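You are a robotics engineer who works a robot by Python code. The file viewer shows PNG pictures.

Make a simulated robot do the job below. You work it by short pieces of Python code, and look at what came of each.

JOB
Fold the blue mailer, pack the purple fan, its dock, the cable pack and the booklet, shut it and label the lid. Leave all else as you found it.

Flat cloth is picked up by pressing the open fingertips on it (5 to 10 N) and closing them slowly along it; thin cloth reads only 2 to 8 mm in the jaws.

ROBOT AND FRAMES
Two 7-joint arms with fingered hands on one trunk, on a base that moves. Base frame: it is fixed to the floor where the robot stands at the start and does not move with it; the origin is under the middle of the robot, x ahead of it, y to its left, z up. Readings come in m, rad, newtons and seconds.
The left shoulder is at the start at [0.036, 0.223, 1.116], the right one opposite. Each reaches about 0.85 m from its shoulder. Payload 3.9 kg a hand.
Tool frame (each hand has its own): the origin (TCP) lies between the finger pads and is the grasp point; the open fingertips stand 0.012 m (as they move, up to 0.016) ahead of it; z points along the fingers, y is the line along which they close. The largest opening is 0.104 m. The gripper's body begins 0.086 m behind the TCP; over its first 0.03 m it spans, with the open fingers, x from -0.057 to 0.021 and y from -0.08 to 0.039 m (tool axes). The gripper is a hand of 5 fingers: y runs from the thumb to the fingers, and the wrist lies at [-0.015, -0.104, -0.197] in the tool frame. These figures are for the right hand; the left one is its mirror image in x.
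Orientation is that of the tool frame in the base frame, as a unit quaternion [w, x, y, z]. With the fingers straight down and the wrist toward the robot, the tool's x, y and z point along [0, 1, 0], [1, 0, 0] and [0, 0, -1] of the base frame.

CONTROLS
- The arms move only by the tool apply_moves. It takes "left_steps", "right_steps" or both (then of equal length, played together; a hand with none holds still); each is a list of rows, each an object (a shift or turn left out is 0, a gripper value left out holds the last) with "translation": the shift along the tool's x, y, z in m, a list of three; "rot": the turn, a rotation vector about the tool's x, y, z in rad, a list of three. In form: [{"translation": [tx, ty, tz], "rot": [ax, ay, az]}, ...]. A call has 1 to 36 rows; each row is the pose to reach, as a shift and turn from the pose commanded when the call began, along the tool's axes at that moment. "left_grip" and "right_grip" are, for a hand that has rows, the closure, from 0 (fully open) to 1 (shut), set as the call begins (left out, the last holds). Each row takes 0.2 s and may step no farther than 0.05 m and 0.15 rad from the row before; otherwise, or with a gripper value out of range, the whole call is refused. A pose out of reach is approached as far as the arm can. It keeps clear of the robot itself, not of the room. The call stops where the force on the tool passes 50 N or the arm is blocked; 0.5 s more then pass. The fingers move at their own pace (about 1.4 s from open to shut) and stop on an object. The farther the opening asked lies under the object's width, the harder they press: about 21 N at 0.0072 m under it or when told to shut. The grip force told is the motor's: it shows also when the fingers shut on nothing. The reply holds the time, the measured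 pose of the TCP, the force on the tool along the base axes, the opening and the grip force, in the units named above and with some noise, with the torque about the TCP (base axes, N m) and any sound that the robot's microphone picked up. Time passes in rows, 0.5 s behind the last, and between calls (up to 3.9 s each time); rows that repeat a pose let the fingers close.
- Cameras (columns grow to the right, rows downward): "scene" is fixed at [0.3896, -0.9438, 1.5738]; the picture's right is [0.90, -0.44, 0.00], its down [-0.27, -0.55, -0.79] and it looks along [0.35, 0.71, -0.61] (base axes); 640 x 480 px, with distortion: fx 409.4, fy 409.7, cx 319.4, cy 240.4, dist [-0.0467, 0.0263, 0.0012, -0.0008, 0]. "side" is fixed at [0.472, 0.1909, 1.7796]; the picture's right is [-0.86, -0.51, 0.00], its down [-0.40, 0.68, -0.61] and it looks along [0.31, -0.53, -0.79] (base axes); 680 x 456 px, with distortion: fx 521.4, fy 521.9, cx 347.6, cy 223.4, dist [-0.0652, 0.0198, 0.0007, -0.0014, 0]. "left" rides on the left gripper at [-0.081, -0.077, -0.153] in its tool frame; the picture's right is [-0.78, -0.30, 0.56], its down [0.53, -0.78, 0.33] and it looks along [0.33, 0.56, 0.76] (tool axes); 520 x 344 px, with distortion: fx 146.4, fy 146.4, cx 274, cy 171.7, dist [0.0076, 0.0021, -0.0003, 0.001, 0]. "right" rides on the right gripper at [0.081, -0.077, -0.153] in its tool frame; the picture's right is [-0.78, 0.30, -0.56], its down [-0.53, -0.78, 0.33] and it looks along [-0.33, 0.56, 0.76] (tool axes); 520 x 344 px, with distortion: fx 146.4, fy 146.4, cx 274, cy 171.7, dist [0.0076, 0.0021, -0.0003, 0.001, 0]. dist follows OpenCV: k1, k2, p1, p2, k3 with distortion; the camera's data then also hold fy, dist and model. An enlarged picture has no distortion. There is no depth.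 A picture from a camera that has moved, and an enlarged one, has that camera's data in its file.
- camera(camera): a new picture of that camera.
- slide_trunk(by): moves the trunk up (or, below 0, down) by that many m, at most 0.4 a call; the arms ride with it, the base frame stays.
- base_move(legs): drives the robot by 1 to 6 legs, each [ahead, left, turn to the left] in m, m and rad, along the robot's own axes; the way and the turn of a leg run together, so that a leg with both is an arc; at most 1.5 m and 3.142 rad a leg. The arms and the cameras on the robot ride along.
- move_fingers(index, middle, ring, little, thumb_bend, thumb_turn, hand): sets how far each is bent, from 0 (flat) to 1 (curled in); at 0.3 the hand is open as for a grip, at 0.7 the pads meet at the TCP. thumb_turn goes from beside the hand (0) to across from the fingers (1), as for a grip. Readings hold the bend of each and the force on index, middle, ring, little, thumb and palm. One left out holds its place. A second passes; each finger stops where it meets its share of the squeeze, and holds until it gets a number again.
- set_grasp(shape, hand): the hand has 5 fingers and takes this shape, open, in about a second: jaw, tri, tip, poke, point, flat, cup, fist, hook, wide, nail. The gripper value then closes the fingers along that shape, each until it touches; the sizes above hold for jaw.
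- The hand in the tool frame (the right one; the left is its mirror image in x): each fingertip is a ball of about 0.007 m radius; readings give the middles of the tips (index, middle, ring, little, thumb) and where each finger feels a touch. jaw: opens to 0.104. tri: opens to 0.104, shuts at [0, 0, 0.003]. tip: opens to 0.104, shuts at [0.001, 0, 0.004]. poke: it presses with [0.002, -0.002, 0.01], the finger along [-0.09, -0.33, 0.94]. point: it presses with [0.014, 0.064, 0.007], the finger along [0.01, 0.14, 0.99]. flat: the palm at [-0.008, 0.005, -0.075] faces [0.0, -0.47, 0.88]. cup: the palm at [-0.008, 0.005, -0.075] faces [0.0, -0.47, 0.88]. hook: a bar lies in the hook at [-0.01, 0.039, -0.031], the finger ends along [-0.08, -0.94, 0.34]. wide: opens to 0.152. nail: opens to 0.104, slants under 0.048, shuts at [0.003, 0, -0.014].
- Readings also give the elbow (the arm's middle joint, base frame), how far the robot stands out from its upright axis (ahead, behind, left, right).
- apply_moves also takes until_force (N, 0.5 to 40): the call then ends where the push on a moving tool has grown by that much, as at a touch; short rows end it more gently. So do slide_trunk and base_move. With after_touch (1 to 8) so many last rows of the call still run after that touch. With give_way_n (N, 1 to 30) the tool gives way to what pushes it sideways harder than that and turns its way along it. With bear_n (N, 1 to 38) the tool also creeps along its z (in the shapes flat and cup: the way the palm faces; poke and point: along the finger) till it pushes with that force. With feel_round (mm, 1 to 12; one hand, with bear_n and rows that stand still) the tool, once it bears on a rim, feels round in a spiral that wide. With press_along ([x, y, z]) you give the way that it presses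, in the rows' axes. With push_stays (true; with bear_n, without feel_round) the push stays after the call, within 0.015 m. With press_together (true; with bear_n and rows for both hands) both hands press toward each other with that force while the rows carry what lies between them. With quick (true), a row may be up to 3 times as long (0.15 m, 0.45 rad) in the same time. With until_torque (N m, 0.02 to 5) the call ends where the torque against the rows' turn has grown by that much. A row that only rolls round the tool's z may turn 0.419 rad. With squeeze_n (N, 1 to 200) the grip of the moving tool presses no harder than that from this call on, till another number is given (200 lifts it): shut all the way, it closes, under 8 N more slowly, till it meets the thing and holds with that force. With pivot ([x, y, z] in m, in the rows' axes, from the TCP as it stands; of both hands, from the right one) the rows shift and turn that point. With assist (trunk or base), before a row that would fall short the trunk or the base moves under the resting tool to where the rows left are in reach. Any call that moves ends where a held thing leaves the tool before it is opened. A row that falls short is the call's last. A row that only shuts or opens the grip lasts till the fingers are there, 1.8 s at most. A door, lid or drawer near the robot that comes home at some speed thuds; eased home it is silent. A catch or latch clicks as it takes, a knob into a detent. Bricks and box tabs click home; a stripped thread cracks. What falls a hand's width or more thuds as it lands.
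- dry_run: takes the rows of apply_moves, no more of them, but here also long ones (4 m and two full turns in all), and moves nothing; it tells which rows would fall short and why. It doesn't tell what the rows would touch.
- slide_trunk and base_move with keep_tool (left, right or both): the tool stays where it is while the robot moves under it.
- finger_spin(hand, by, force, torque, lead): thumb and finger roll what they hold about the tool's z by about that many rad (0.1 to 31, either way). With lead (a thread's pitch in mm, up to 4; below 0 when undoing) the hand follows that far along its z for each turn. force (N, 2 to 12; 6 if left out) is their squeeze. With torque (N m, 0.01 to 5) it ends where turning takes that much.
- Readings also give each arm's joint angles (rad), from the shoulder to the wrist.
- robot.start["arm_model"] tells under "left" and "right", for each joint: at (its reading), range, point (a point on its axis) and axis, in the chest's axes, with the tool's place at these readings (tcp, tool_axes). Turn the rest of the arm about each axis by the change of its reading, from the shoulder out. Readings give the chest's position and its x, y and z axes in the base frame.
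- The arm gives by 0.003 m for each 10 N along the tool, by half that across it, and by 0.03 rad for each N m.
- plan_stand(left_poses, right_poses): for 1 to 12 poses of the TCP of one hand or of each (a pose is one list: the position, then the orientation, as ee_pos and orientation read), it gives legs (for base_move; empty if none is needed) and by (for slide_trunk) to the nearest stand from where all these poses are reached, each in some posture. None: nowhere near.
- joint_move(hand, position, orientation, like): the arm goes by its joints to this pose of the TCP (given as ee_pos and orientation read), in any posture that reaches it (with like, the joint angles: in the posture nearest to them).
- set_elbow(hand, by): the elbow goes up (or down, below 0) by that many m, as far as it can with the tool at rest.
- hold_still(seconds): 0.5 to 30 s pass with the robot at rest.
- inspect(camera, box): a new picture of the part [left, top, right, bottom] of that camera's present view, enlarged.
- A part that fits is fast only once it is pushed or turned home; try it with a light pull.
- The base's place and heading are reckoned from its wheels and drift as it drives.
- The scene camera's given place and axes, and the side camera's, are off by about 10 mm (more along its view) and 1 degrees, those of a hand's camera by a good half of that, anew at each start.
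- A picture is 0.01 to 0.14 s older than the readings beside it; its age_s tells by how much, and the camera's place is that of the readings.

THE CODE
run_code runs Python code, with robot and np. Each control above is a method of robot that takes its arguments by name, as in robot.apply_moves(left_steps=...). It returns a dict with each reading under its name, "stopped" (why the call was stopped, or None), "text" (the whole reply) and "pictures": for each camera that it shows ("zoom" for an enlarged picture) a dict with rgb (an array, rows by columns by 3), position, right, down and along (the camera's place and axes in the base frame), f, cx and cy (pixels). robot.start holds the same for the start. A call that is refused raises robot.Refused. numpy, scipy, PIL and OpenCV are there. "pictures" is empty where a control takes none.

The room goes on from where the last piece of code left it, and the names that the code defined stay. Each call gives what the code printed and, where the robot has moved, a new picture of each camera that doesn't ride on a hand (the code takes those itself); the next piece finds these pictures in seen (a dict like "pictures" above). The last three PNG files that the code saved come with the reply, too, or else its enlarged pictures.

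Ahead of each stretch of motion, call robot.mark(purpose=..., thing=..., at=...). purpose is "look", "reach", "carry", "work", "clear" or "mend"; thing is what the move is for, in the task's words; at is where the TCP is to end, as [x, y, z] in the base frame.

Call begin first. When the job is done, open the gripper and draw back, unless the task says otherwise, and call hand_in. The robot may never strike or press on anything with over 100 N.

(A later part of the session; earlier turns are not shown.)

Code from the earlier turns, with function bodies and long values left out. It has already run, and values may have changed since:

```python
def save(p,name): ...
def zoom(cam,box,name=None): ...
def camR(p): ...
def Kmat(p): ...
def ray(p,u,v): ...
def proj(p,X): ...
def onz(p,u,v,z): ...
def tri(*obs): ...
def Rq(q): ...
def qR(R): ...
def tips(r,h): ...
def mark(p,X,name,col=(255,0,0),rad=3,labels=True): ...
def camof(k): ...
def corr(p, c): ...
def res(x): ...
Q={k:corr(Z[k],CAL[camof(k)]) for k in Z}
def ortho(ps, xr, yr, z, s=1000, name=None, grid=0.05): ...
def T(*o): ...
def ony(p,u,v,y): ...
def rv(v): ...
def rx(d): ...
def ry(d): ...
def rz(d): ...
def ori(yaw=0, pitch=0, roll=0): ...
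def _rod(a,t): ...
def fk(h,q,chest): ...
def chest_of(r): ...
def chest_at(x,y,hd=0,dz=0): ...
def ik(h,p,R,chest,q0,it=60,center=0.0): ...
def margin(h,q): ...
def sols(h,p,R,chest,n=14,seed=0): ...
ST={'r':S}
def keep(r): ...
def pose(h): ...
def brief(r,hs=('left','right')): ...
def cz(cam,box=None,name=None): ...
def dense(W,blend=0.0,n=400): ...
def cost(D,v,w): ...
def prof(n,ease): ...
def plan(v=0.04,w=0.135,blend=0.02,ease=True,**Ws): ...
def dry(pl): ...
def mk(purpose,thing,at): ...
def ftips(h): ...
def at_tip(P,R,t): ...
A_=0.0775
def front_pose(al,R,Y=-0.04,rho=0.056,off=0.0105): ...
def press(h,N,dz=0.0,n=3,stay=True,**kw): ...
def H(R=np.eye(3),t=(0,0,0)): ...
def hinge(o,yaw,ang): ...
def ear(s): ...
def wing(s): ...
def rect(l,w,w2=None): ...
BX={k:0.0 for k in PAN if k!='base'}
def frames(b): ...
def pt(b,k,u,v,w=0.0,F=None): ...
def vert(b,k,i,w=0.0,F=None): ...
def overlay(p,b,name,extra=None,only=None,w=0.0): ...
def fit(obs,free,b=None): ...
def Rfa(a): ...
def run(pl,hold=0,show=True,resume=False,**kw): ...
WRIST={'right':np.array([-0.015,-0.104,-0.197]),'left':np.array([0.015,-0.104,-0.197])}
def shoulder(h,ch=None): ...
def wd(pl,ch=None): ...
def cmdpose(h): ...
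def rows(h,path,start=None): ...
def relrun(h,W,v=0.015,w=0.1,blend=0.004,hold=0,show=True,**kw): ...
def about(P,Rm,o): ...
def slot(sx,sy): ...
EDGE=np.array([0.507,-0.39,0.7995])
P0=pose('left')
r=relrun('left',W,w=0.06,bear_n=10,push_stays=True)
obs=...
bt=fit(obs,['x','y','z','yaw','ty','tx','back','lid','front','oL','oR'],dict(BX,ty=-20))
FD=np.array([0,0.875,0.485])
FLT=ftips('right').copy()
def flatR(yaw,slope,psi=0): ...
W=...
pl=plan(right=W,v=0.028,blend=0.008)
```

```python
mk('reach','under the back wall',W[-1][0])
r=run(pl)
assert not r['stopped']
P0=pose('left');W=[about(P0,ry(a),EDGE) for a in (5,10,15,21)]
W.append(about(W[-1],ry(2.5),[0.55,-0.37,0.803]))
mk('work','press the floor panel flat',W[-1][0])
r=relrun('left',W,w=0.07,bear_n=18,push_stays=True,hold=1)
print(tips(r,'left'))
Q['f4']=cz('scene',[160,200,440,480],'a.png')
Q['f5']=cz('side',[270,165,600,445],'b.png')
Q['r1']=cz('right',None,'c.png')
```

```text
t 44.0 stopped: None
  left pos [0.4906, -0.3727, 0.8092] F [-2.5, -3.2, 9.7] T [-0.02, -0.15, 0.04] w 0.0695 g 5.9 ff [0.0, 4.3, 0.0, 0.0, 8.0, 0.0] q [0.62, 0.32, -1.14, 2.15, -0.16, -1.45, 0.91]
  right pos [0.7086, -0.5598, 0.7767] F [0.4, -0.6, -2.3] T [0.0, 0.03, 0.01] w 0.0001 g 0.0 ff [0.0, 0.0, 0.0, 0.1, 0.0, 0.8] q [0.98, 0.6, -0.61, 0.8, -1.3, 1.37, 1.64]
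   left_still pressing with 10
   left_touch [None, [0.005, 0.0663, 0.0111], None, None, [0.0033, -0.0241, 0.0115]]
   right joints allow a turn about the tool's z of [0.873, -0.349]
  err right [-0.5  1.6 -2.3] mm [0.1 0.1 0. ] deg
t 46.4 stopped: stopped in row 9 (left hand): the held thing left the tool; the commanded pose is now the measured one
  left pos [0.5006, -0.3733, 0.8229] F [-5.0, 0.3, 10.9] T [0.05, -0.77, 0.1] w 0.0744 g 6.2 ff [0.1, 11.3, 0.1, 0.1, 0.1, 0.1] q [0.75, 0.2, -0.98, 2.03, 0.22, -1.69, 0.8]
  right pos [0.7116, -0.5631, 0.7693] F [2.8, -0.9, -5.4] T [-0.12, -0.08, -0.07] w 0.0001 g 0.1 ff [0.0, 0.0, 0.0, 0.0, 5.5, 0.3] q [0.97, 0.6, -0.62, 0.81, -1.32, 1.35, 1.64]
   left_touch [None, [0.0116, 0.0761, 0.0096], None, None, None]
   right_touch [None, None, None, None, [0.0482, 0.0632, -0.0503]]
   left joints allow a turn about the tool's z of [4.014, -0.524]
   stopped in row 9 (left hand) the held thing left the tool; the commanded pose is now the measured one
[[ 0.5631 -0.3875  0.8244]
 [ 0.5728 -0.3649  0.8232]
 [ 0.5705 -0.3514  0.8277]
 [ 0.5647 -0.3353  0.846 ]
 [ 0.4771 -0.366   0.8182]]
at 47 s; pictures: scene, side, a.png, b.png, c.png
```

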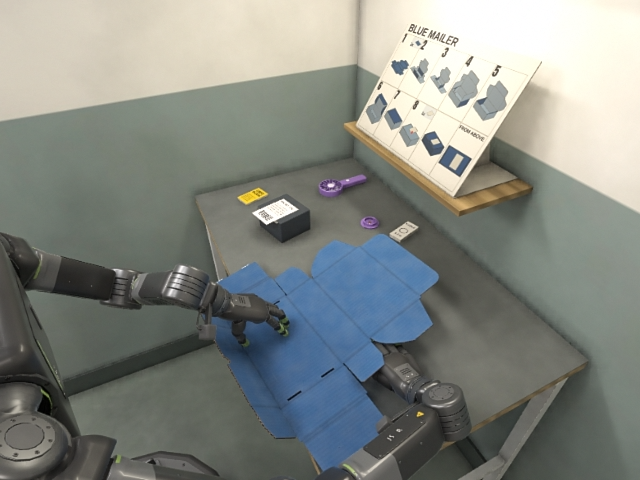

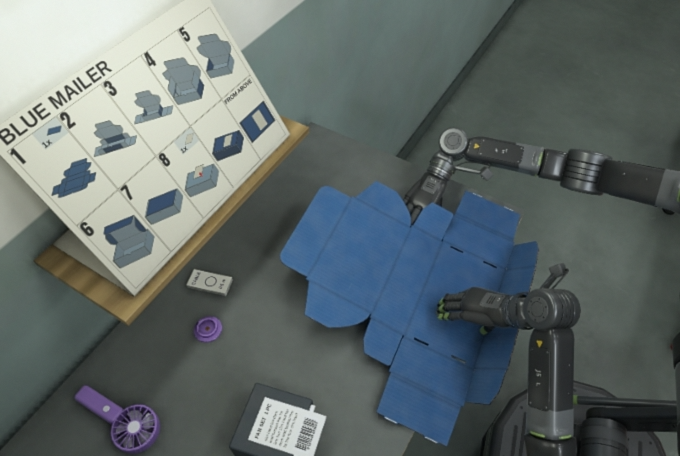

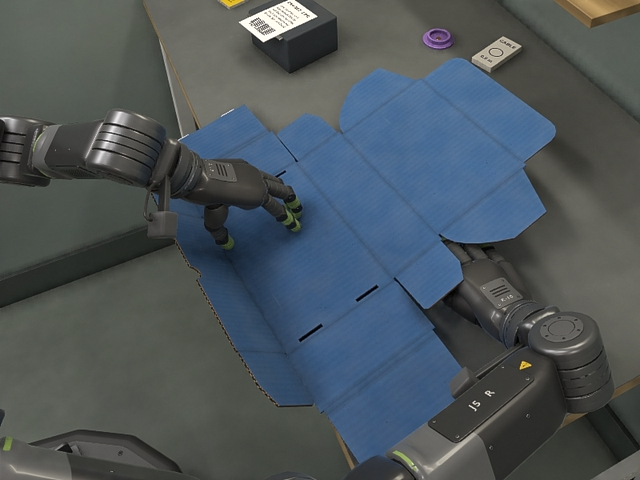

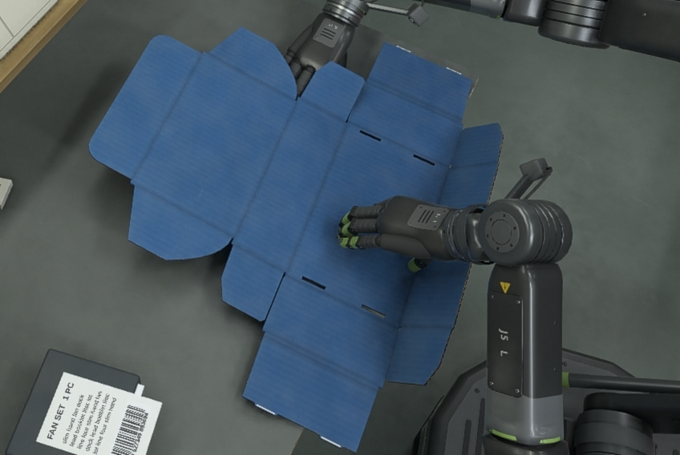

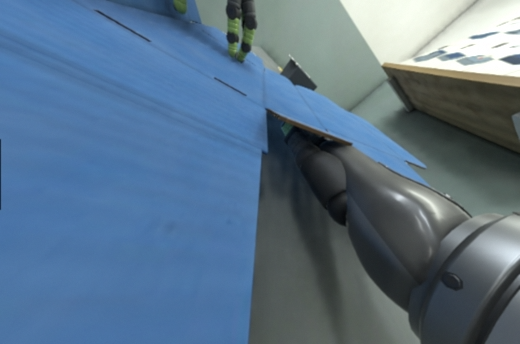

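```python
obs=[('f4','wR',5,546,211),('f4','wL',5,380,68),('f4','base',slot(-1,-1),310,332),('f4','base',slot(1,-1),367,293),('f4','iL',2,244,104),('f4','eBR',3,463,279),('f4','lid',2,524,162),('f4','lid',3,439,236),('f4','lid',1,421,79),
('f5','wL',5,129,239),('f5','wR',5,242,27),('f5','iL',2,244,397),('f5','iR',1,386,43),('f5','iR',2,475,82),('f5','base',slot(1,1),313,283),('f5','base',slot(-1,1),373,311),('f5','base',slot(1,-1),371,135),('f5','base',slot(-1,-1),424,159),('f5','iL',1,358,452),('f5','lid',1,132,180),('f5','lid',2,205,53),('f5','eBL',3,222,297),('f5','eBR',3,331,61),
('f5','eFR',3,499,123),('f5','eFL',3,425,384),('f4','eFR',3,278,406)]
bt=fit(obs,['x','y','z','yaw','ty','tx','back','lid','front','oL','oR','eBR'],bt)
overlay(Q['f4'],bt,'a.png',w=0.0015);overlay(Q['r1'],bt,'b.png')
Fb=frames(bt)
print('right tips in back wall frame',(np.linalg.inv(Fb['back'])@np.c_[tips(ST['r'],'right'),np.ones(5)].T).T[:,:3])
print('left tips in base frame',(np.linalg.inv(Fb['base'])@np.c_[tips(ST['r'],'left'),np.ones(5)].T).T[:,:3])
for i in range(4):print(vert(bt,'base',i))
```

```text
{'x': 0.551, 'y': -0.3996, 'z': 0.815, 'yaw': 6.9, 'ty': -9.5, 'tx': -3.1, 'back': 4.6, 'lid': 4.2, 'front': 54.5, 'oL': 2.3, 'oR': -1.2, 'eBR': 17.6} res mm [ 1.4  1.9 -1.8 -0.7 -0.3  1.  -0.8  0.5  0.1 -0.9 -0.5  0.8  2.7  3.5 -1.   0.8 -1.9 -2.3 -2.   0.2 -0.2 -1.1 -1.7 -1.8 -1.4 -1.  -3.1 -2.2  1.6 -0.4  1.4
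  0.3  0.4  0.3  1.7  0.7 -1.8  0.6 -1.7  2.1 -1.2 -4.1  1.5  5.   1.4 -0.2  0.7 -0.5 -0.7  0.9 -0.4 -0.5]
right tips in back wall frame [[ 0.0621 -0.0988 -0.0287]
 [ 0.0847 -0.0896 -0.0304]
 [ 0.1049 -0.1023 -0.0354]
 [ 0.1206 -0.1315 -0.0399]
 [ 0.0288 -0.1367 -0.008 ]]
left tips in base frame [[ 0.0148  0.0102  0.0076]
 [ 0.0268  0.0316  0.0056]
 [ 0.0268  0.045   0.0108]
 [ 0.026   0.0606  0.0304]
 [-0.068   0.0413  0.0168]]
[ 0.4613 -0.2842  0.7956]
[ 0.6131 -0.2659  0.821 ]
[ 0.6408 -0.515   0.8344]
[ 0.489  -0.5333  0.809 ]
at 47 s; pictures: a.png, b.png
```

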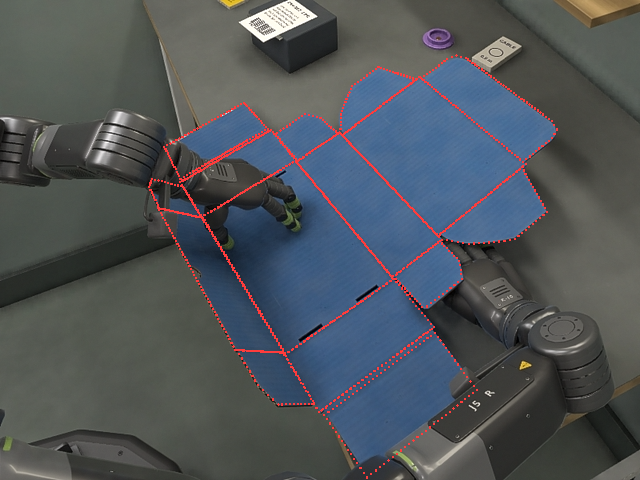

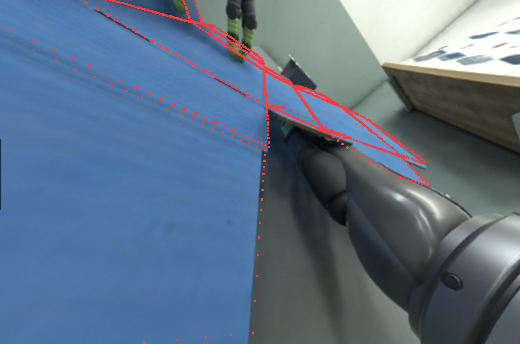

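```python
BX.update(x=0.5535,y=-0.3995,yaw=6.9,front=54,z=0.8013)
def bw(X,b=None): b=b or BX; return np.array([b['x'],b['y'],b['z']])+rz(b['yaw'])@np.array(X,float)
def bv(v,b=None): b=b or BX; return rz(b['yaw'])@np.array(v,float)
def back_pose(al,R,rho=0.062,Y=-0.09,off=0.0095):
    a=np.radians(al);d=bv([np.cos(a),0,np.sin(a)]);n=bv([np.sin(a),0,-np.cos(a)]);C=bw([A_,Y,0])
    tp=FLT@R.T;p=C+rho*d+off*n-tp[0];return (p-n*(((p+tp[:3]-C)@n).min()-off),R)
def Rb(al): return flatR(np.interp(al,[45,90,135],[90,96,98]),np.interp(al,[45,90,135],[15,22,24]),-np.interp(al,[45,90,135],[52,93,128]))
CAMT={'right':np.array([0.081,-0.08,-0.16]),'left':np.array([-0.081,-0.08,-0.16])}
for al in (45,60,75,90,105,120,135):
    p,R=back_pose(al,Rb(al));bb=dict(BX,back=al);Fi=np.linalg.inv(frames(bb)['back'])
    P=np.r_[p+FLT@R.T,[p+R@CAMT['right']],[p+R@WRIST['right']]]
    print(al,'wall frame',(Fi@np.c_[P,np.ones(7)].T).T[:5,:3].round(3).tolist(),'z',P[:,2].round(3),'wd',np.linalg.norm(P[6]-shoulder('right')).round(3))
PL=pose('left');tl=tips(ST['r'],'left')[1]
PL2=about(PL,ry(4),tl);PL2=(PL2[0]+[0,0,-0.0135-0.010],PL2[1])
WR=[back_pose(45,Rb(45))]
pl=plan(left=[PL2],right=WR,v=0.012,w=0.12);dry(pl)
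pl2={'right':pl['right']+[back_pose(al,Rb(al)) for al in range(52,140,7)]};dry(pl2)
```

```text
45 wall frame [[0.062, -0.09, -0.017], [0.08, -0.075, -0.014], [0.105, -0.081, -0.01], [0.128, -0.105, -0.004], [0.036, -0.135, -0.003]] z [0.833 0.848 0.869 0.889 0.825 0.859 0.954] wd 0.536
60 wall frame [[0.062, -0.09, -0.016], [0.078, -0.074, -0.013], [0.104, -0.077, -0.01], [0.13, -0.098, -0.006], [0.042, -0.138, -0.003]] z [0.847 0.863 0.887 0.911 0.836 0.866 0.969] wd 0.517
75 wall frame [[0.062, -0.09, -0.016], [0.077, -0.072, -0.012], [0.103, -0.073, -0.01], [0.131, -0.092, -0.009], [0.047, -0.141, -0.006]] z [0.857 0.873 0.898 0.925 0.845 0.873 0.978] wd 0.5
90 wall frame [[0.062, -0.09, -0.016], [0.076, -0.072, -0.011], [0.102, -0.072, -0.009], [0.131, -0.088, -0.012], [0.051, -0.142, -0.012]] z [0.863 0.877 0.903 0.932 0.852 0.879 0.981] wd 0.486
105 wall frame [[0.062, -0.09, -0.015], [0.076, -0.072, -0.01], [0.102, -0.072, -0.01], [0.131, -0.088, -0.016], [0.051, -0.143, -0.014]] z [0.865 0.878 0.903 0.932 0.854 0.878 0.974] wd 0.473
120 wall frame [[0.062, -0.09, -0.015], [0.077, -0.073, -0.009], [0.103, -0.073, -0.012], [0.131, -0.09, -0.021], [0.049, -0.142, -0.019]] z [0.863 0.873 0.896 0.925 0.853 0.877 0.963] wd 0.465
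135 wall frame [[0.062, -0.09, -0.016], [0.078, -0.074, -0.009], [0.104, -0.076, -0.014], [0.13, -0.092, -0.026], [0.046, -0.141, -0.022]] z [0.856 0.863 0.885 0.912 0.85  0.874 0.947] wd 0.462
10 rows: every row is in reach
left fingertips at the last pose, as now bent (base frame): [[0.562, -0.385, 0.794], [0.571, -0.364, 0.793], [0.569, -0.349, 0.797], [0.564, -0.334, 0.816], [0.474, -0.364, 0.797]]
right fingertips at the last pose, as now bent (base frame): [[0.694, -0.473, 0.835], [0.703, -0.457, 0.852], [0.717, -0.461, 0.871], [0.734, -0.483, 0.891], [0.669, -0.521, 0.829]]
23 rows: every row is in reach
right fingertips at the last pose, as now bent (base frame): [[0.605, -0.484, 0.858], [0.585, -0.471, 0.866], [0.572, -0.474, 0.886], [0.565, -0.491, 0.914], [0.624, -0.535, 0.85]]
at 47 s; pictures: scene, side
```

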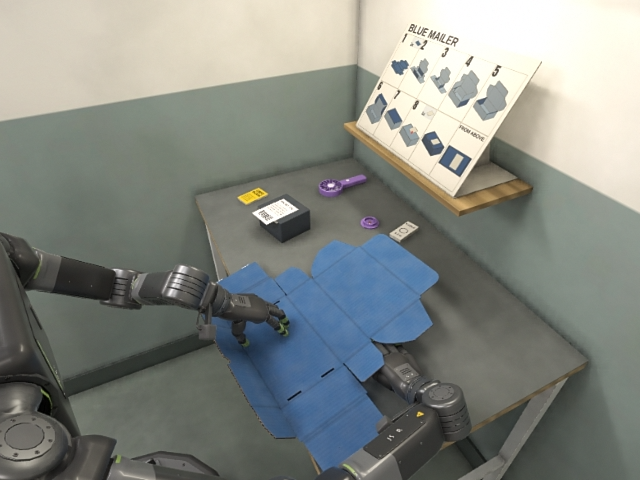

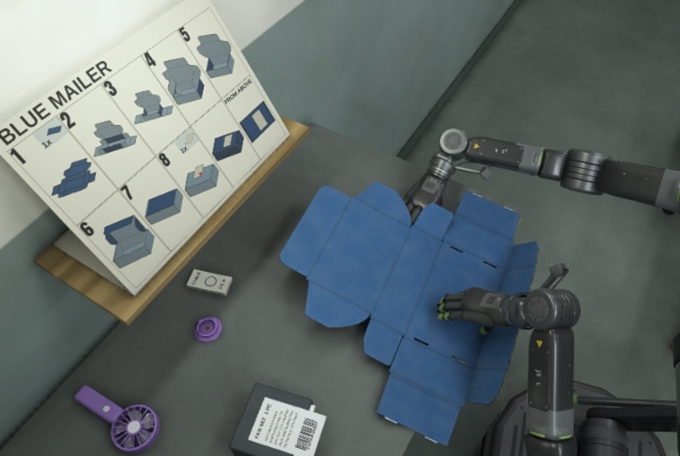

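```python
def back_pose(al,R,rho=0.064,Y=-0.09,off=0.0095):
    a=np.radians(al);d=bv([np.cos(a),0,np.sin(a)]);n=bv([np.sin(a),0,-np.cos(a)]);C=bw([A_,Y,0])
    tp=FLT@R.T;p=C+rho*d+off*n-tp[0];return (p-n*(((p+tp[:4]-C)@n).min()-off),R)
def Rb(al): return flatR(np.interp(al,[45,90,135],[101,105,103]),np.interp(al,[45,90,135],[13,21,22]),-np.interp(al,[45,90,135],[55,93,127]))
for al in (45,60,75,90,105,120,135):
    p,R=back_pose(al,Rb(al));bb=dict(BX,back=al);Fi=np.linalg.inv(frames(bb)['back'])
    P=np.r_[p+FLT@R.T,[p+R@CAMT['right']],[p+R@WRIST['right']]]
    print(al,'wall frame',(Fi@np.c_[P,np.ones(7)].T).T[:5,:3].round(3).tolist(),'z',P[:,2].round(3),'wd',np.linalg.norm(P[6]-shoulder('right')).round(3))
pl=plan(left=[PL2],right=[back_pose(45,Rb(45))],v=0.012,w=0.12)
mk('work','fold the back wall up',pl['right'][-1][0])
r=run(pl,hold=2,resume=True)
print(tips(r,'left'))
Q['f4']=cz('scene',[160,180,440,480],'a.png')
Q['f5']=cz('side',[270,145,600,445],'b.png')
Q['r1']=cz('right',None,'c.png')
```

```text
45 wall frame [[0.064, -0.09, -0.024], [0.08, -0.074, -0.018], [0.105, -0.078, -0.012], [0.131, -0.099, -0.009], [0.043, -0.14, -0.019]] z [0.83  0.845 0.867 0.887 0.818 0.844 0.941] wd 0.587
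60 wall frame [[0.064, -0.09, -0.021], [0.079, -0.073, -0.014], [0.105, -0.075, -0.01], [0.132, -0.095, -0.01], [0.047, -0.141, -0.017]] z [0.846 0.863 0.887 0.911 0.833 0.857 0.96 ] wd 0.565
75 wall frame [[0.064, -0.09, -0.019], [0.078, -0.073, -0.012], [0.104, -0.074, -0.01], [0.133, -0.092, -0.011], [0.05, -0.142, -0.019]] z [0.858 0.874 0.9   0.927 0.845 0.868 0.973] wd 0.544
90 wall frame [[0.064, -0.09, -0.019], [0.078, -0.073, -0.011], [0.104, -0.074, -0.009], [0.133, -0.09, -0.014], [0.052, -0.142, -0.022]] z [0.865 0.88  0.906 0.934 0.853 0.877 0.979] wd 0.526
105 wall frame [[0.064, -0.09, -0.017], [0.079, -0.074, -0.009], [0.105, -0.075, -0.01], [0.133, -0.092, -0.018], [0.05, -0.142, -0.023]] z [0.868 0.88  0.906 0.935 0.855 0.875 0.971] wd 0.507
120 wall frame [[0.064, -0.09, -0.017], [0.081, -0.075, -0.009], [0.106, -0.077, -0.012], [0.133, -0.094, -0.023], [0.047, -0.141, -0.024]] z [0.865 0.876 0.899 0.928 0.854 0.872 0.959] wd 0.493
135 wall frame [[0.064, -0.09, -0.016], [0.082, -0.076, -0.01], [0.107, -0.079, -0.014], [0.132, -0.097, -0.028], [0.044, -0.14, -0.023]] z [0.858 0.866 0.887 0.914 0.849 0.867 0.941] wd 0.484
t 49.5 stopped: None
  left pos [0.5013, -0.3712, 0.8141] F [-1.9, 4.2, 26.6] T [0.22, -0.58, 0.18] w 0.0724 g 14.8 ff [0.0, 13.0, 0.1, 0.1, 16.1, 0.0] q [0.8, 0.21, -1.0, 1.97, 0.3, -1.68, 0.83]
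  right pos [0.7714, -0.5365, 0.8207] F [0.6, 0.0, -2.2] T [-0.01, 0.02, 0.07] w 0.0001 g 0.0 ff [0.0, 0.0, 0.0, 0.0, 0.0, 2.5] q [0.95, 0.57, -0.51, 0.9, -1.31, 1.24, 0.69]
   left_mean force [-2.51, 3.75, 26.81]
   left_touch [None, [0.0143, 0.0785, 0.0062], None, None, [0.0027, -0.0282, 0.0122]]
   right_mean force [1.69, -0.16, -2.24]
   left joints allow a turn about the tool's z of [3.84, -0.524]
   right joints allow a turn about the tool's z of [6.283, -2.967]
  err left [0.5 2.1 9.7] mm [-0.3 -0.7  0.1] deg
  err right [-3.5 -0.7  1.8] mm [0.2 0.  0.4] deg
[[ 0.5638 -0.3853  0.8121]
 [ 0.5765 -0.3608  0.8117]
 [ 0.5713 -0.3492  0.8148]
 [ 0.5665 -0.333   0.8333]
 [ 0.4784 -0.3634  0.8103]]
at 50 s; pictures: scene, side, a.png, b.png, c.png
```

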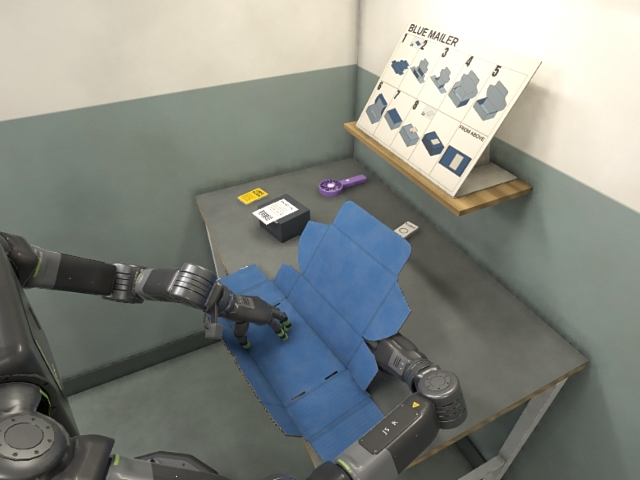

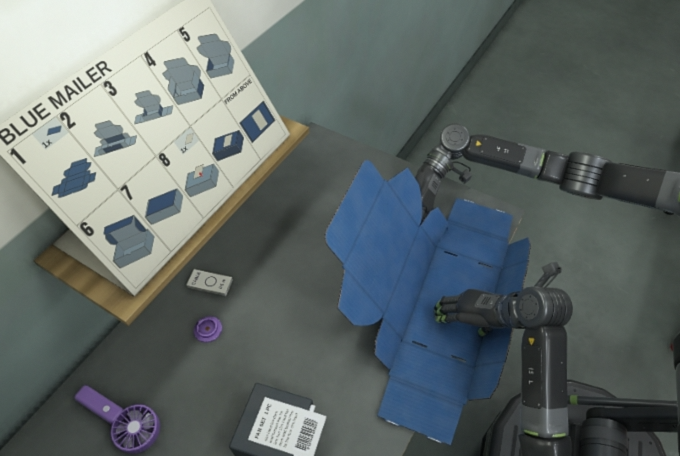

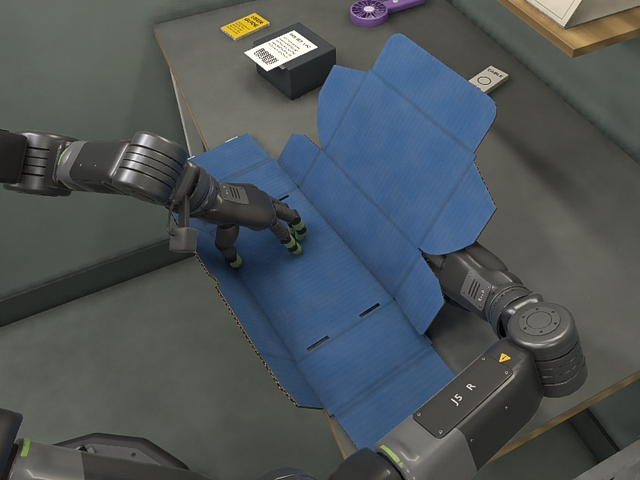

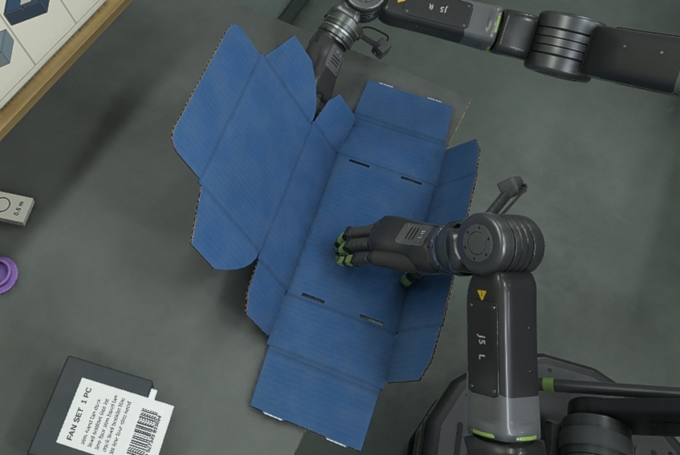

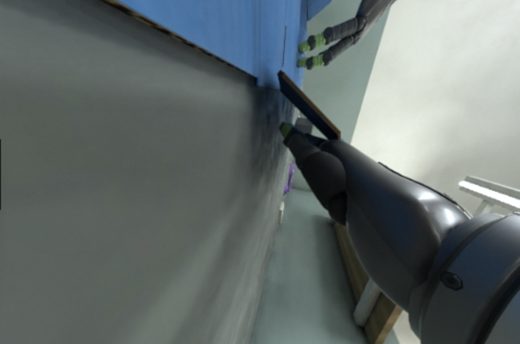

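```python
obs=[('f4','wR',5,496,208),('f4','wL',5,335,65),('f4','base',slot(-1,-1),318,343),('f4','base',slot(1,-1),369,310),('f4','iL',2,248,133),('f4','lid',2,474,158),('f4','lid',1,372,71),
('f5','wL',5,191,242),('f5','wR',5,294,35),('f5','iL',2,250,404),('f5','iR',1,367,80),('f5','iR',2,452,107),('f5','base',slot(1,1),313,297),('f5','base',slot(-1,1),371,320),('f5','base',slot(1,-1),359,162),('f5','base',slot(-1,-1),411,180),('f5','iL',1,361,451),('f5','lid',1,201,183),('f5','eBL',3,247,309),('f5','eBR',3,338,95),
('f5','eFR',3,475,139),('f5','eFL',3,420,378),('f4','eFR',3,298,406)]
bt=fit(obs,['x','y','z','yaw','ty','tx','back','lid','front','wR','eBR'],dict(bt,back=48,oL=0,oR=0))
overlay(Q['f4'],bt,'a.png',w=0.0015);overlay(Q['f5'],bt,'b.png',w=0.0015)
```

```text
{'x': 0.5575, 'y': -0.3986, 'z': 0.8043, 'yaw': 8.6, 'ty': -0.7, 'tx': 0.0, 'back': 53.6, 'lid': 1.1, 'front': 54.5, 'wR': 10.6, 'eBR': 8.4} res mm [ 1.2  2.6 -0.1 -1.3  0.9  0.9  1.6  1.3  0.1  0.9  3.6 -1.1 -3.4 -3.6 -0.2  0.2  1.4 -1.3 -0.1  1.8  1.2  1.4  1.1 -1.6  0.1  1.   0.4 -1.2  0.2  2.   0.4
  0.2 -0.4 -0.6 -2.5 -2.7 -0.6  5.5 -0.  -0.4  1.1 -0.2 -1.1  0.9  1.4  0.9]
at 50 s; pictures: a.png, b.png
```

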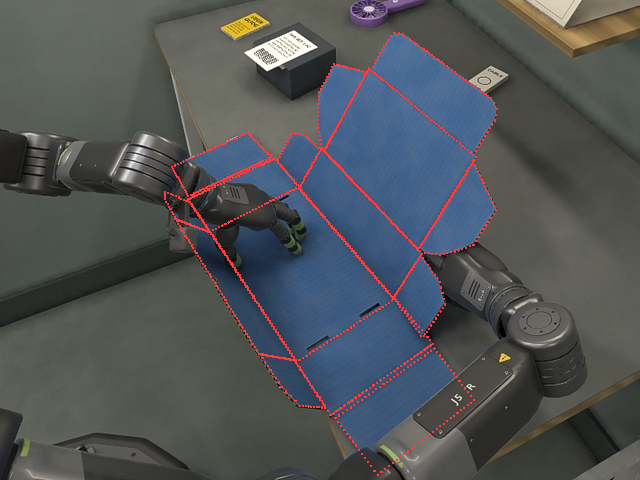

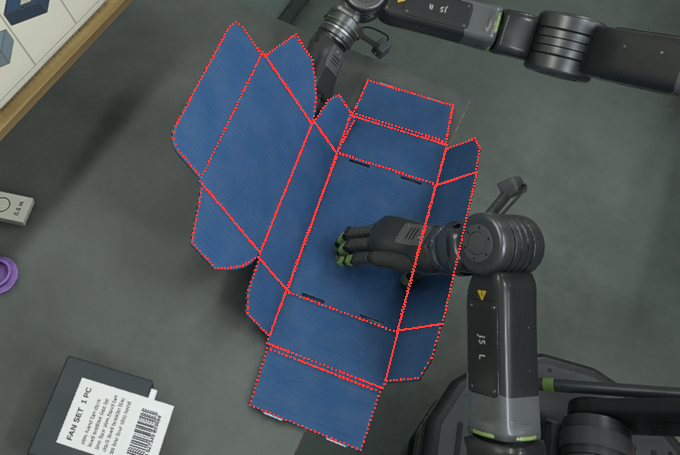

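```python
BX.update(x=0.5575,y=-0.3986,yaw=8.6,back=54)
mk('work','hold the mailer down, low',pose('left')[0]+[0,0,-0.02])
r=keep(robot.move_fingers(thumb_bend=0.34,thumb_turn=0.25,hand='left'));brief(r,('left',));print(tips(r,'left'),r['left_bend'])
P0=pose('left');tl=tips(r,'left')[1]+[0,0,-0.004]
W=[about(P0,rz(3*k/4)@ry(-21*k/4),tl) for k in (1,2,3,4)]
r=relrun('left',W,w=0.09,bear_n=14,push_stays=True,hold=1)
print(tips(r,'left'))
Q['f4']=cz('scene',[160,180,440,480]);overlay(Q['f4'],dict(BX,lid=1),'a.png',w=0.0015)
Q['f5']=cz('side',[270,145,600,445],'b.png')
```

```text
t 51.0 stopped: None
  left pos [0.507, -0.3728, 0.8142] F [11.8, 1.8, 23.1] T [0.15, -0.87, -0.17] w 0.08 g 16.9 ff [0.3, 13.0, 0.0, 0.0, 20.6, 0.0] q [0.8, 0.21, -1.0, 1.97, 0.3, -1.68, 0.82]
   left_mean force [6.76, 3.25, 25.0]
   left_touch [[-0.0066, 0.0642, 0.0077], [0.0141, 0.0792, 0.0068], None, None, [0.0021, -0.0355, 0.0115]]
   right_mean force [1.45, -0.94, -2.02]
   right_touch [None, None, [-0.0326, 0.07, -0.0603], None, None]
[[ 0.5694 -0.3871  0.8121]
 [ 0.5819 -0.3635  0.8128]
 [ 0.5764 -0.3512  0.8146]
 [ 0.5724 -0.3349  0.8334]
 [ 0.4765 -0.3648  0.8116]] [0.26, 0.21, 0.25, 0.26, 0.39, 1.0]
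t 53.0 stopped: None
  left pos [0.4999, -0.3752, 0.8081] F [4.9, 2.4, 13.4] T [0.11, 0.01, -0.02] w 0.1018 g 10.8 ff [0.4, 4.6, 0.0, 0.0, 16.4, 0.0] q [0.67, 0.28, -1.16, 2.1, -0.14, -1.51, 0.96]
  right pos [0.7728, -0.5345, 0.8202] F [-0.3, -0.5, -0.4] T [0.02, 0.0, 0.01] w 0.0001 g 0.0 ff [0.1, 0.0, 0.0, 0.0, 0.0, 0.0] q [0.95, 0.57, -0.51, 0.9, -1.31, 1.24, 0.7]
   left_still pressing with 14
   left_touch [None, [0.0145, 0.079, 0.0061], None, None, [-0.0007, -0.0559, 0.0091]]
   left joints allow a turn about the tool's z of [4.538, -1.047]
[[ 0.5617 -0.3851  0.8282]
 [ 0.5705 -0.3622  0.8316]
 [ 0.564  -0.3503  0.8315]
 [ 0.5532 -0.3346  0.8479]
 [ 0.4525 -0.3719  0.7894]]
at 53 s; pictures: scene, side, a.png, b.png
```

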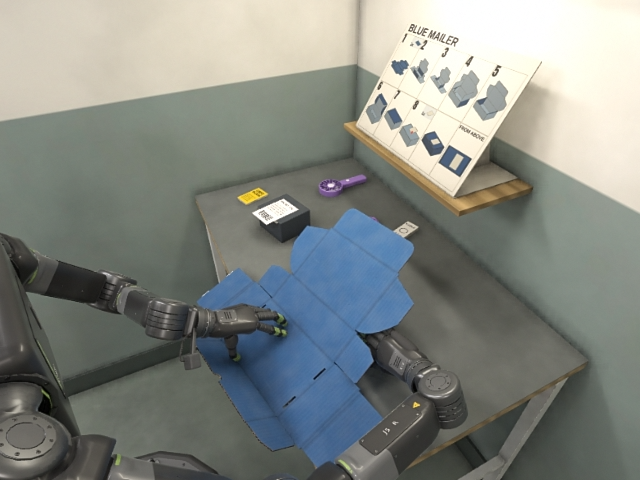

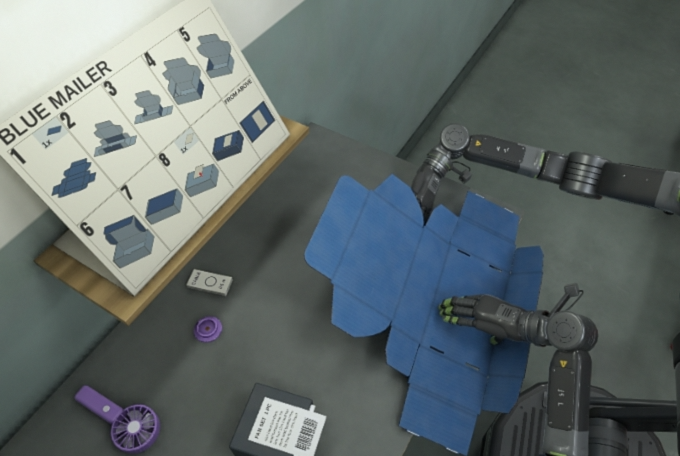

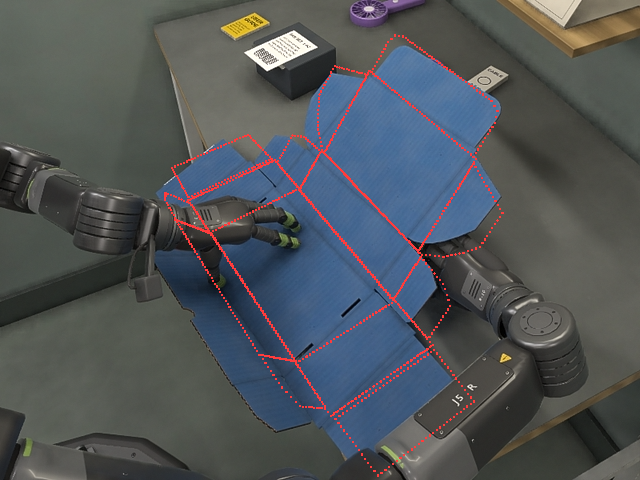

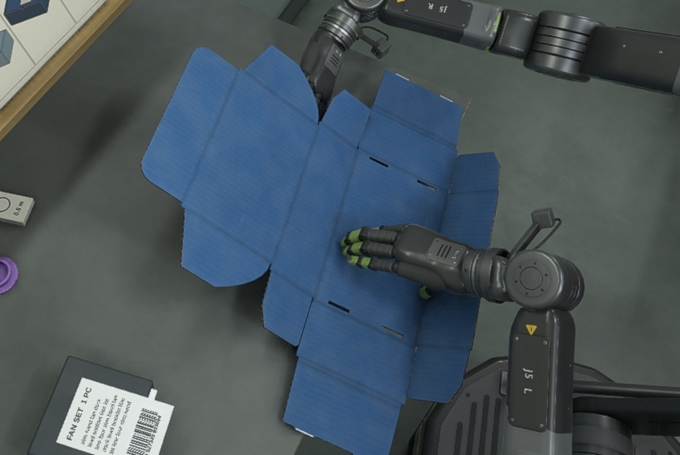

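```python
obs=[('f4','wR',5,500,198),('f4','wL',5,335,72),('f4','base',slot(-1,-1),305,350),('f4','base',slot(1,-1),351,308),('f4','iL',2,222,139),('f4','lid',2,476,152),('f4','lid',1,372,77),
('f5','wL',5,181,264),('f5','wR',5,273,45),('f5','iL',2,283,420),('f5','iR',1,386,69),('f5','iR',2,465,107),('f5','base',slot(1,1),339,306),('f5','base',slot(-1,1),392,331),('f5','base',slot(1,-1),379,162),('f5','base',slot(-1,-1),426,185),('f5','lid',1,181,203),('f5','eBL',3,263,324),('f5','eBR',3,343,89),
('f5','eFR',3,496,152),('f5','eFL',3,449,403),('f4','eFR',3,277,431)]
bt=fit(obs,['x','y','z','yaw','ty','tx','back','lid','front','wR','eBR'],dict(bt,back=15,ty=-22,x=0.53))
overlay(Q['f4'],bt,'a.png',w=0.0015);overlay(Q['f5'],bt,'b.png',w=0.0015)
Fb=frames(bt)
print('left tips in base frame',(np.linalg.inv(Fb['base'])@np.c_[tips(ST['r'],'left'),np.ones(5)].T).T[:,:3])
print('right tips in back wall frame',(np.linalg.inv(Fb['back'])@np.c_[tips(ST['r'],'right'),np.ones(5)].T).T[:,:3])
for i in range(4):print(vert(bt,'base',i))
print(ST['r']['left_bend'],ftips('left'))
```

```text
{'x': 0.5275, 'y': -0.4014, 'z': 0.8108, 'yaw': 11.6, 'ty': -17.6, 'tx': -3.7, 'back': 12.5, 'lid': 7.8, 'front': 53.5, 'wR': 4.6, 'eBR': 8.5} res mm [ 1.9 -0.4 -2.6  1.6 -3.5  4.  -0.2  0.4  3.1 -2.2  3.  -0.9 -1.7 -1.4 -1.5  0.8 -0.5 -3.2 -1.  -0.1 -0.5  0.6 -2.   0.4  0.1 -0.2  1.8  0.2  0.3 -1.   2.1
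 -1.  -0.5  1.1 -1.2  3.   0.8  1.5 -2.3 -0.9 -0.  -0.9 -2.2  1. ]
left tips in base frame [[ 0.0403  0.0087  0.006 ]
 [ 0.0539  0.0293  0.0066]
 [ 0.0502  0.0422  0.0085]
 [ 0.0481  0.0586  0.0274]
 [-0.0709  0.0439  0.0029]]
right tips in back wall frame [[ 0.0681 -0.1008 -0.0505]
 [ 0.0871 -0.0881 -0.0424]
 [ 0.1057 -0.0928 -0.0279]
 [ 0.1279 -0.1157 -0.0181]
 [ 0.0436 -0.1494 -0.0516]]
[ 0.4323 -0.2931  0.7796]
[ 0.577  -0.2633  0.8266]
[ 0.6227 -0.5097  0.842 ]
[ 0.478  -0.5394  0.795 ]
[0.25, 0.21, 0.25, 0.26, 0.34, 0.99] [[-0.0064  0.0654  0.    ]
 [ 0.0169  0.0736 -0.0003]
 [ 0.0285  0.0668 -0.0021]
 [ 0.0441  0.0608 -0.0209]
 [ 0.0006 -0.051   0.0031]]
at 53 s; pictures: a.png, b.png
```

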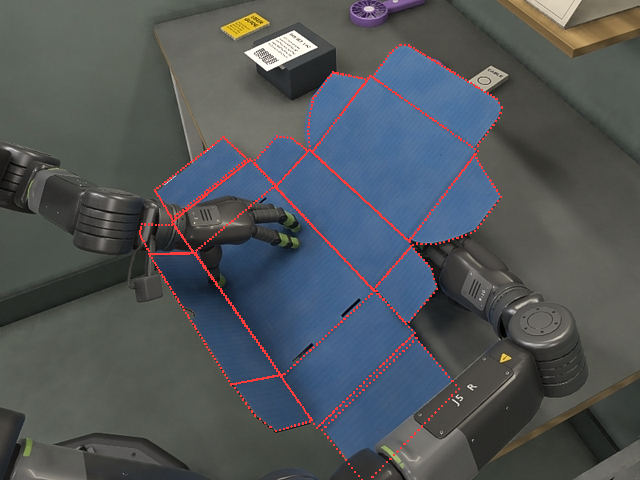

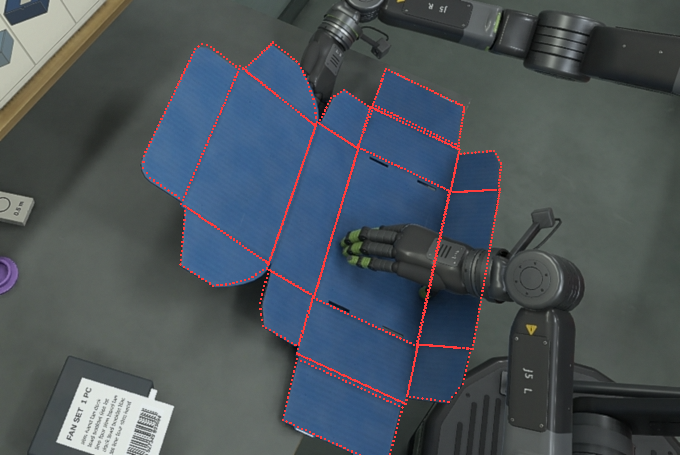

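```python
P0=pose('left')
P1=about(P0,ry(6),EDGE);P1=(P1[0]+[0,0,0.006],P1[1])
P2=(P0[0]+[-0.012,-0.012,0.048],ori(-2,-3))
mk('mend','lift off the tipped mailer',P2[0])
r=run(plan(left=[P1,P2],v=0.016,w=0.08,blend=0.005),resume=True)
assert not r['stopped']
r=keep(robot.set_grasp(shape='flat',hand='left'));print(r['left_fingertips'],r['left_bend'],tips(r,'left'))
Q['f4']=cz('scene',[160,180,440,480]);overlay(Q['f4'],bt,'a.png',w=0.0015)
Q['f5']=cz('side',[270,145,600,445],'b.png')
```

```text
STOP stopped in row 4 (left hand): the held thing left the tool; the commanded pose is now the measured one
t 55.7 stopped: None
  left pos [0.4909, -0.3895, 0.8559] F [0.0, -0.5, -0.7] T [0.0, -0.01, 0.02] w 0.1153 g 0.1 ff [0.0, 0.0, 0.0, 0.1, 0.0, 0.1] q [0.9, 0.13, -1.02, 2.01, 0.35, -1.88, 0.94]
  right pos [0.7733, -0.5346, 0.8207] F [0.5, -0.6, 0.1] T [0.02, -0.01, -0.01] w 0.0001 g 0.0 ff [0.1, 0.0, 0.0, 0.5, 0.0, 0.0] q [0.95, 0.58, -0.51, 0.91, -1.31, 1.24, 0.7]
   right_touch [None, None, None, [-0.0529, 0.0287, -0.0833], None]
   left joints allow a turn about the tool's z of [4.014, -1.745]
  err left [ 3.  -2.3 -0.2] mm [-0.1 -0.2 -0.2] deg
[[-0.0114, 0.0943, -0.0224], [0.0109, 0.102, -0.0165], [0.0324, 0.0945, -0.0208], [0.0552, 0.0738, -0.0327], [-0.0439, 0.0547, -0.0463]] [0.02, 0.03, 0.03, 0.02, 0.34, 0.13] [[ 0.5859 -0.4046  0.8737]
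 [ 0.5941 -0.3826  0.8674]
 [ 0.5877 -0.3609  0.872 ]
 [ 0.5684 -0.3373  0.8849]
 [ 0.5462 -0.4356  0.8995]]
at 57 s; pictures: scene, side, a.png, b.png
```

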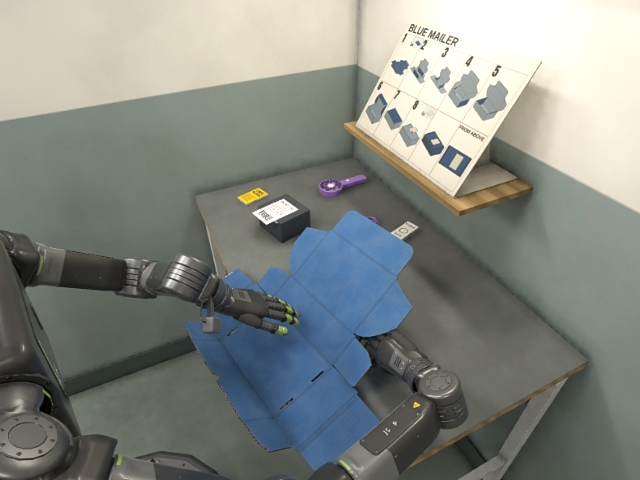

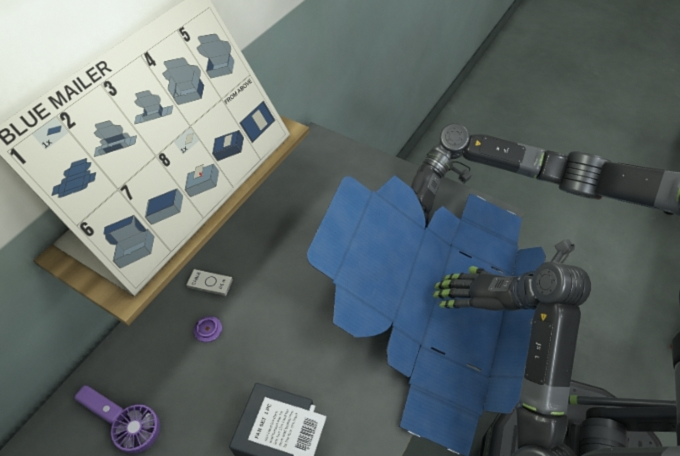

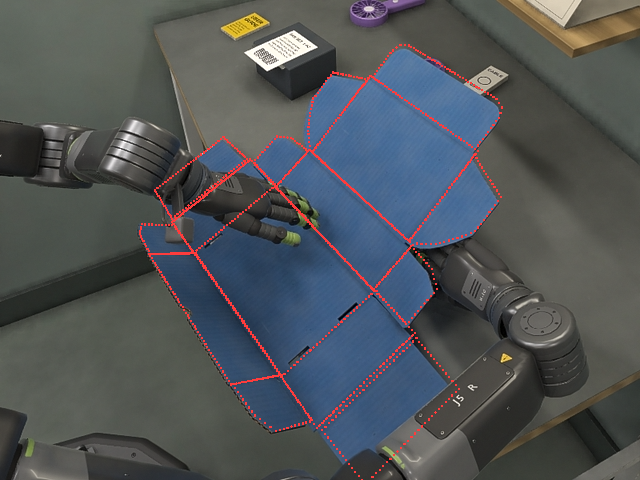

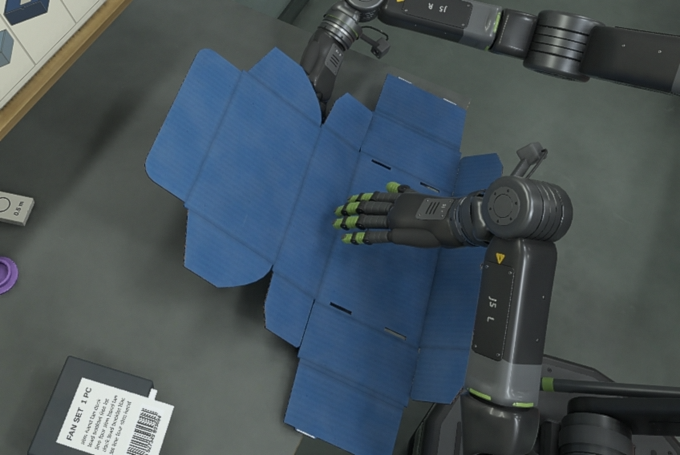

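```python
BX.update(x=0.5255,y=-0.4015,yaw=10.5,back=45)
FLL=FLT*[-1,1,1]
def flatL(yaw,slope,psi=0): return ori(yaw,29-slope)@rv(-FD*np.radians(psi))
Rl=flatL(0,35)
c=bw([0.022,-0.025,0])
W=[at_tip(c+[-0.002,0,0.040],Rl,FLL[1]),at_tip(c+[-0.003,0,0.024],Rl,FLL[1]),at_tip(c+[0,0,0.010],Rl,FLL[1])]
pl=plan(left=W,v=0.018,blend=0.006);dry(pl)
mk('mend','press the floor panel flat again',W[-1][0])
r=run(pl,show=False)
assert not r['stopped']
def down(h,v=(0,0,-1)): return (pose(h)[1].T@np.array(v,float)/np.linalg.norm(v)).tolist()
r=keep(robot.apply_moves(left_steps=[{'translation':[0,0,0]}]*4,bear_n=14,press_along=down('left'),push_stays=True));brief(r)
print(tips(r,'left'))
Q['f4']=cz('scene',[160,180,440,480]);overlay(Q['f4'],BX,'a.png',w=0.0015)
Q['f5']=cz('side',[270,145,600,445],'b.png')
```

```text
7 rows: every row is in reach
left fingertips at the last pose, as now bent (base frame): [[0.54, -0.441, 0.817], [0.547, -0.418, 0.81], [0.541, -0.396, 0.816], [0.52, -0.375, 0.83], [0.503, -0.471, 0.844]]
t 60.0 stopped: None
  left pos [0.4435, -0.4311, 0.7987] F [-0.7, 1.2, 7.6] T [0.05, -0.83, 0.11] w 0.0 g 0.0 ff [0.1, 7.4, 0.1, 0.1, 0.1, 0.0] q [1.02, 0.14, -1.4, 2.0, 0.42, -1.78, 1.34]
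  right pos [0.7729, -0.5347, 0.8202] F [-0.2, -0.6, -1.8] T [0.14, -0.06, 0.07] w 0.0001 g 0.2 ff [0.0, 0.0, 0.0, 0.1, 0.0, 1.9] q [0.95, 0.58, -0.51, 0.9, -1.31, 1.24, 0.69]
   left_mean force [-2.1, 0.53, 6.38]
   left_still pressing with 14
   left_touch [None, [0.0108, 0.1104, -0.0182], None, None, None]
   right_mean force [0.12, -0.99, -1.91]
   left joints allow a turn about the tool's z of [4.189, -1.571]
[[ 0.5411 -0.4426  0.8156]
 [ 0.5541 -0.4199  0.8133]
 [ 0.5432 -0.3976  0.8148]
 [ 0.5191 -0.3775  0.8262]
 [ 0.5034 -0.4716  0.8407]]
at 60 s; pictures: scene, side, a.png, b.png
```

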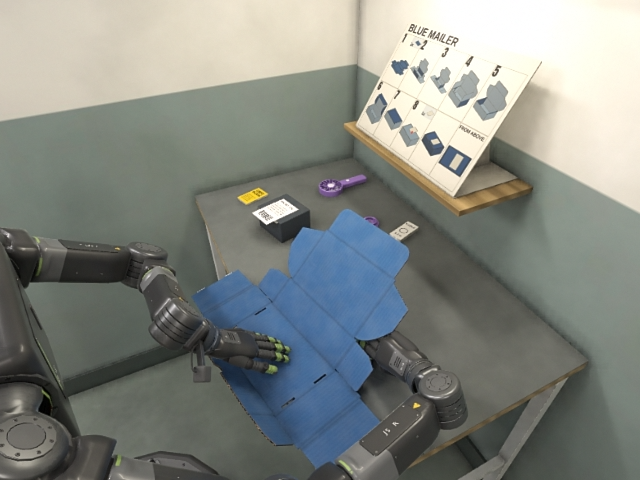

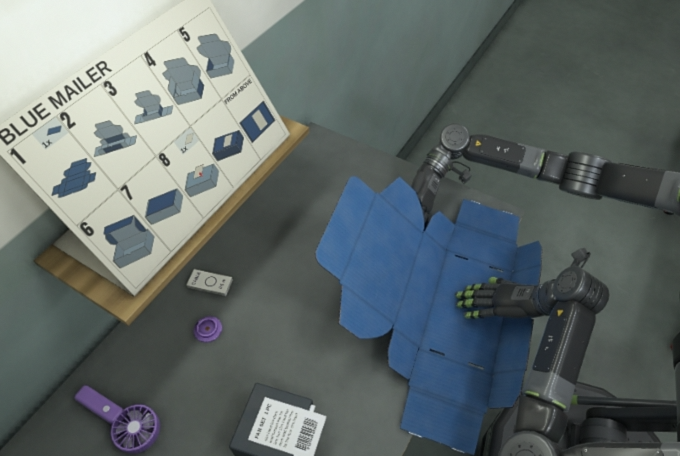

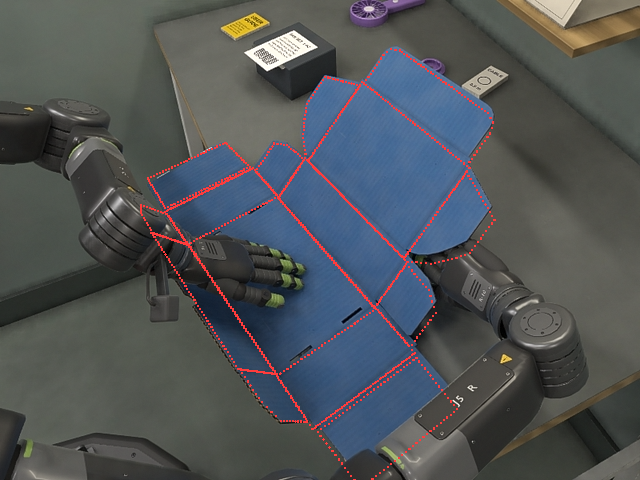

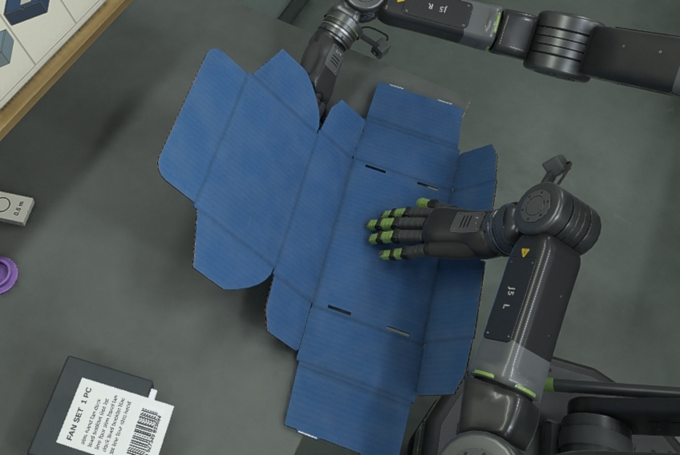

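```python
def Rb(al): return flatR(np.interp(al,[45,90,135],[105,111,108]),np.interp(al,[45,90,135],[13,21,22]),-np.interp(al,[45,90,135],[55,93,127]))
W=[back_pose(al,Rb(al)) for al in range(48,121,8)]
pl=plan(right=W,v=0.016,w=0.10,blend=0.004);dry(pl)
mk('work','fold the back wall up and over',W[-1][0])
r=run(pl,hold=2)
print(tips(r,'left'))
Q['f4']=cz('scene',[140,150,440,450]);overlay(Q['f4'],dict(BX,back=120),'a.png',w=0.0015)
Q['f5']=cz('side',[330,120,660,420],'b.png')
Q['r1']=cz('right',None,'c.png')
```

```text
14 rows: every row is in reach
right fingertips at the last pose, as now bent (base frame): [[0.6, -0.481, 0.866], [0.586, -0.466, 0.881], [0.573, -0.472, 0.9], [0.57, -0.491, 0.928], [0.625, -0.526, 0.856]]
t 63.7 stopped: None
  left pos [0.4458, -0.4301, 0.7923] F [1.3, 0.6, 14.0] T [0.16, -1.45, 0.08] w 0.0 g 0.0 ff [0.0, 14.0, 0.0, 0.0, 0.0, 0.0] q [1.01, 0.15, -1.41, 2.0, 0.38, -1.76, 1.35]
  right pos [0.668, -0.512, 0.9271] F [1.8, 1.4, 2.0] T [0.11, 0.14, -0.15] w 0.0001 g 0.1 ff [0.1, 0.0, 2.5, 0.0, 0.1, 0.0] q [0.56, 0.69, -0.23, 1.5, -1.12, 1.23, -0.2]
   left_mean force [0.67, 0.69, 13.78]
   left_still pressing with 14
   left_touch [None, [0.0102, 0.1073, -0.0169], None, None, None]
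   right_mean force [1.43, 0.95, 2.2]
   right_touch [None, None, [-0.0292, 0.1015, -0.0298], None, None]
   right joints allow a turn about the tool's z of [6.283, -1.92]
  err right [-0.1  0.1  0.6] mm [-0.1  0.2 -0.5] deg
[[ 0.5429 -0.4415  0.8119]
 [ 0.5541 -0.4194  0.8085]
 [ 0.545  -0.3965  0.8113]
 [ 0.5196 -0.3751  0.8205]
 [ 0.5045 -0.4705  0.836 ]]
at 64 s; pictures: scene, side, a.png, b.png, c.png
```

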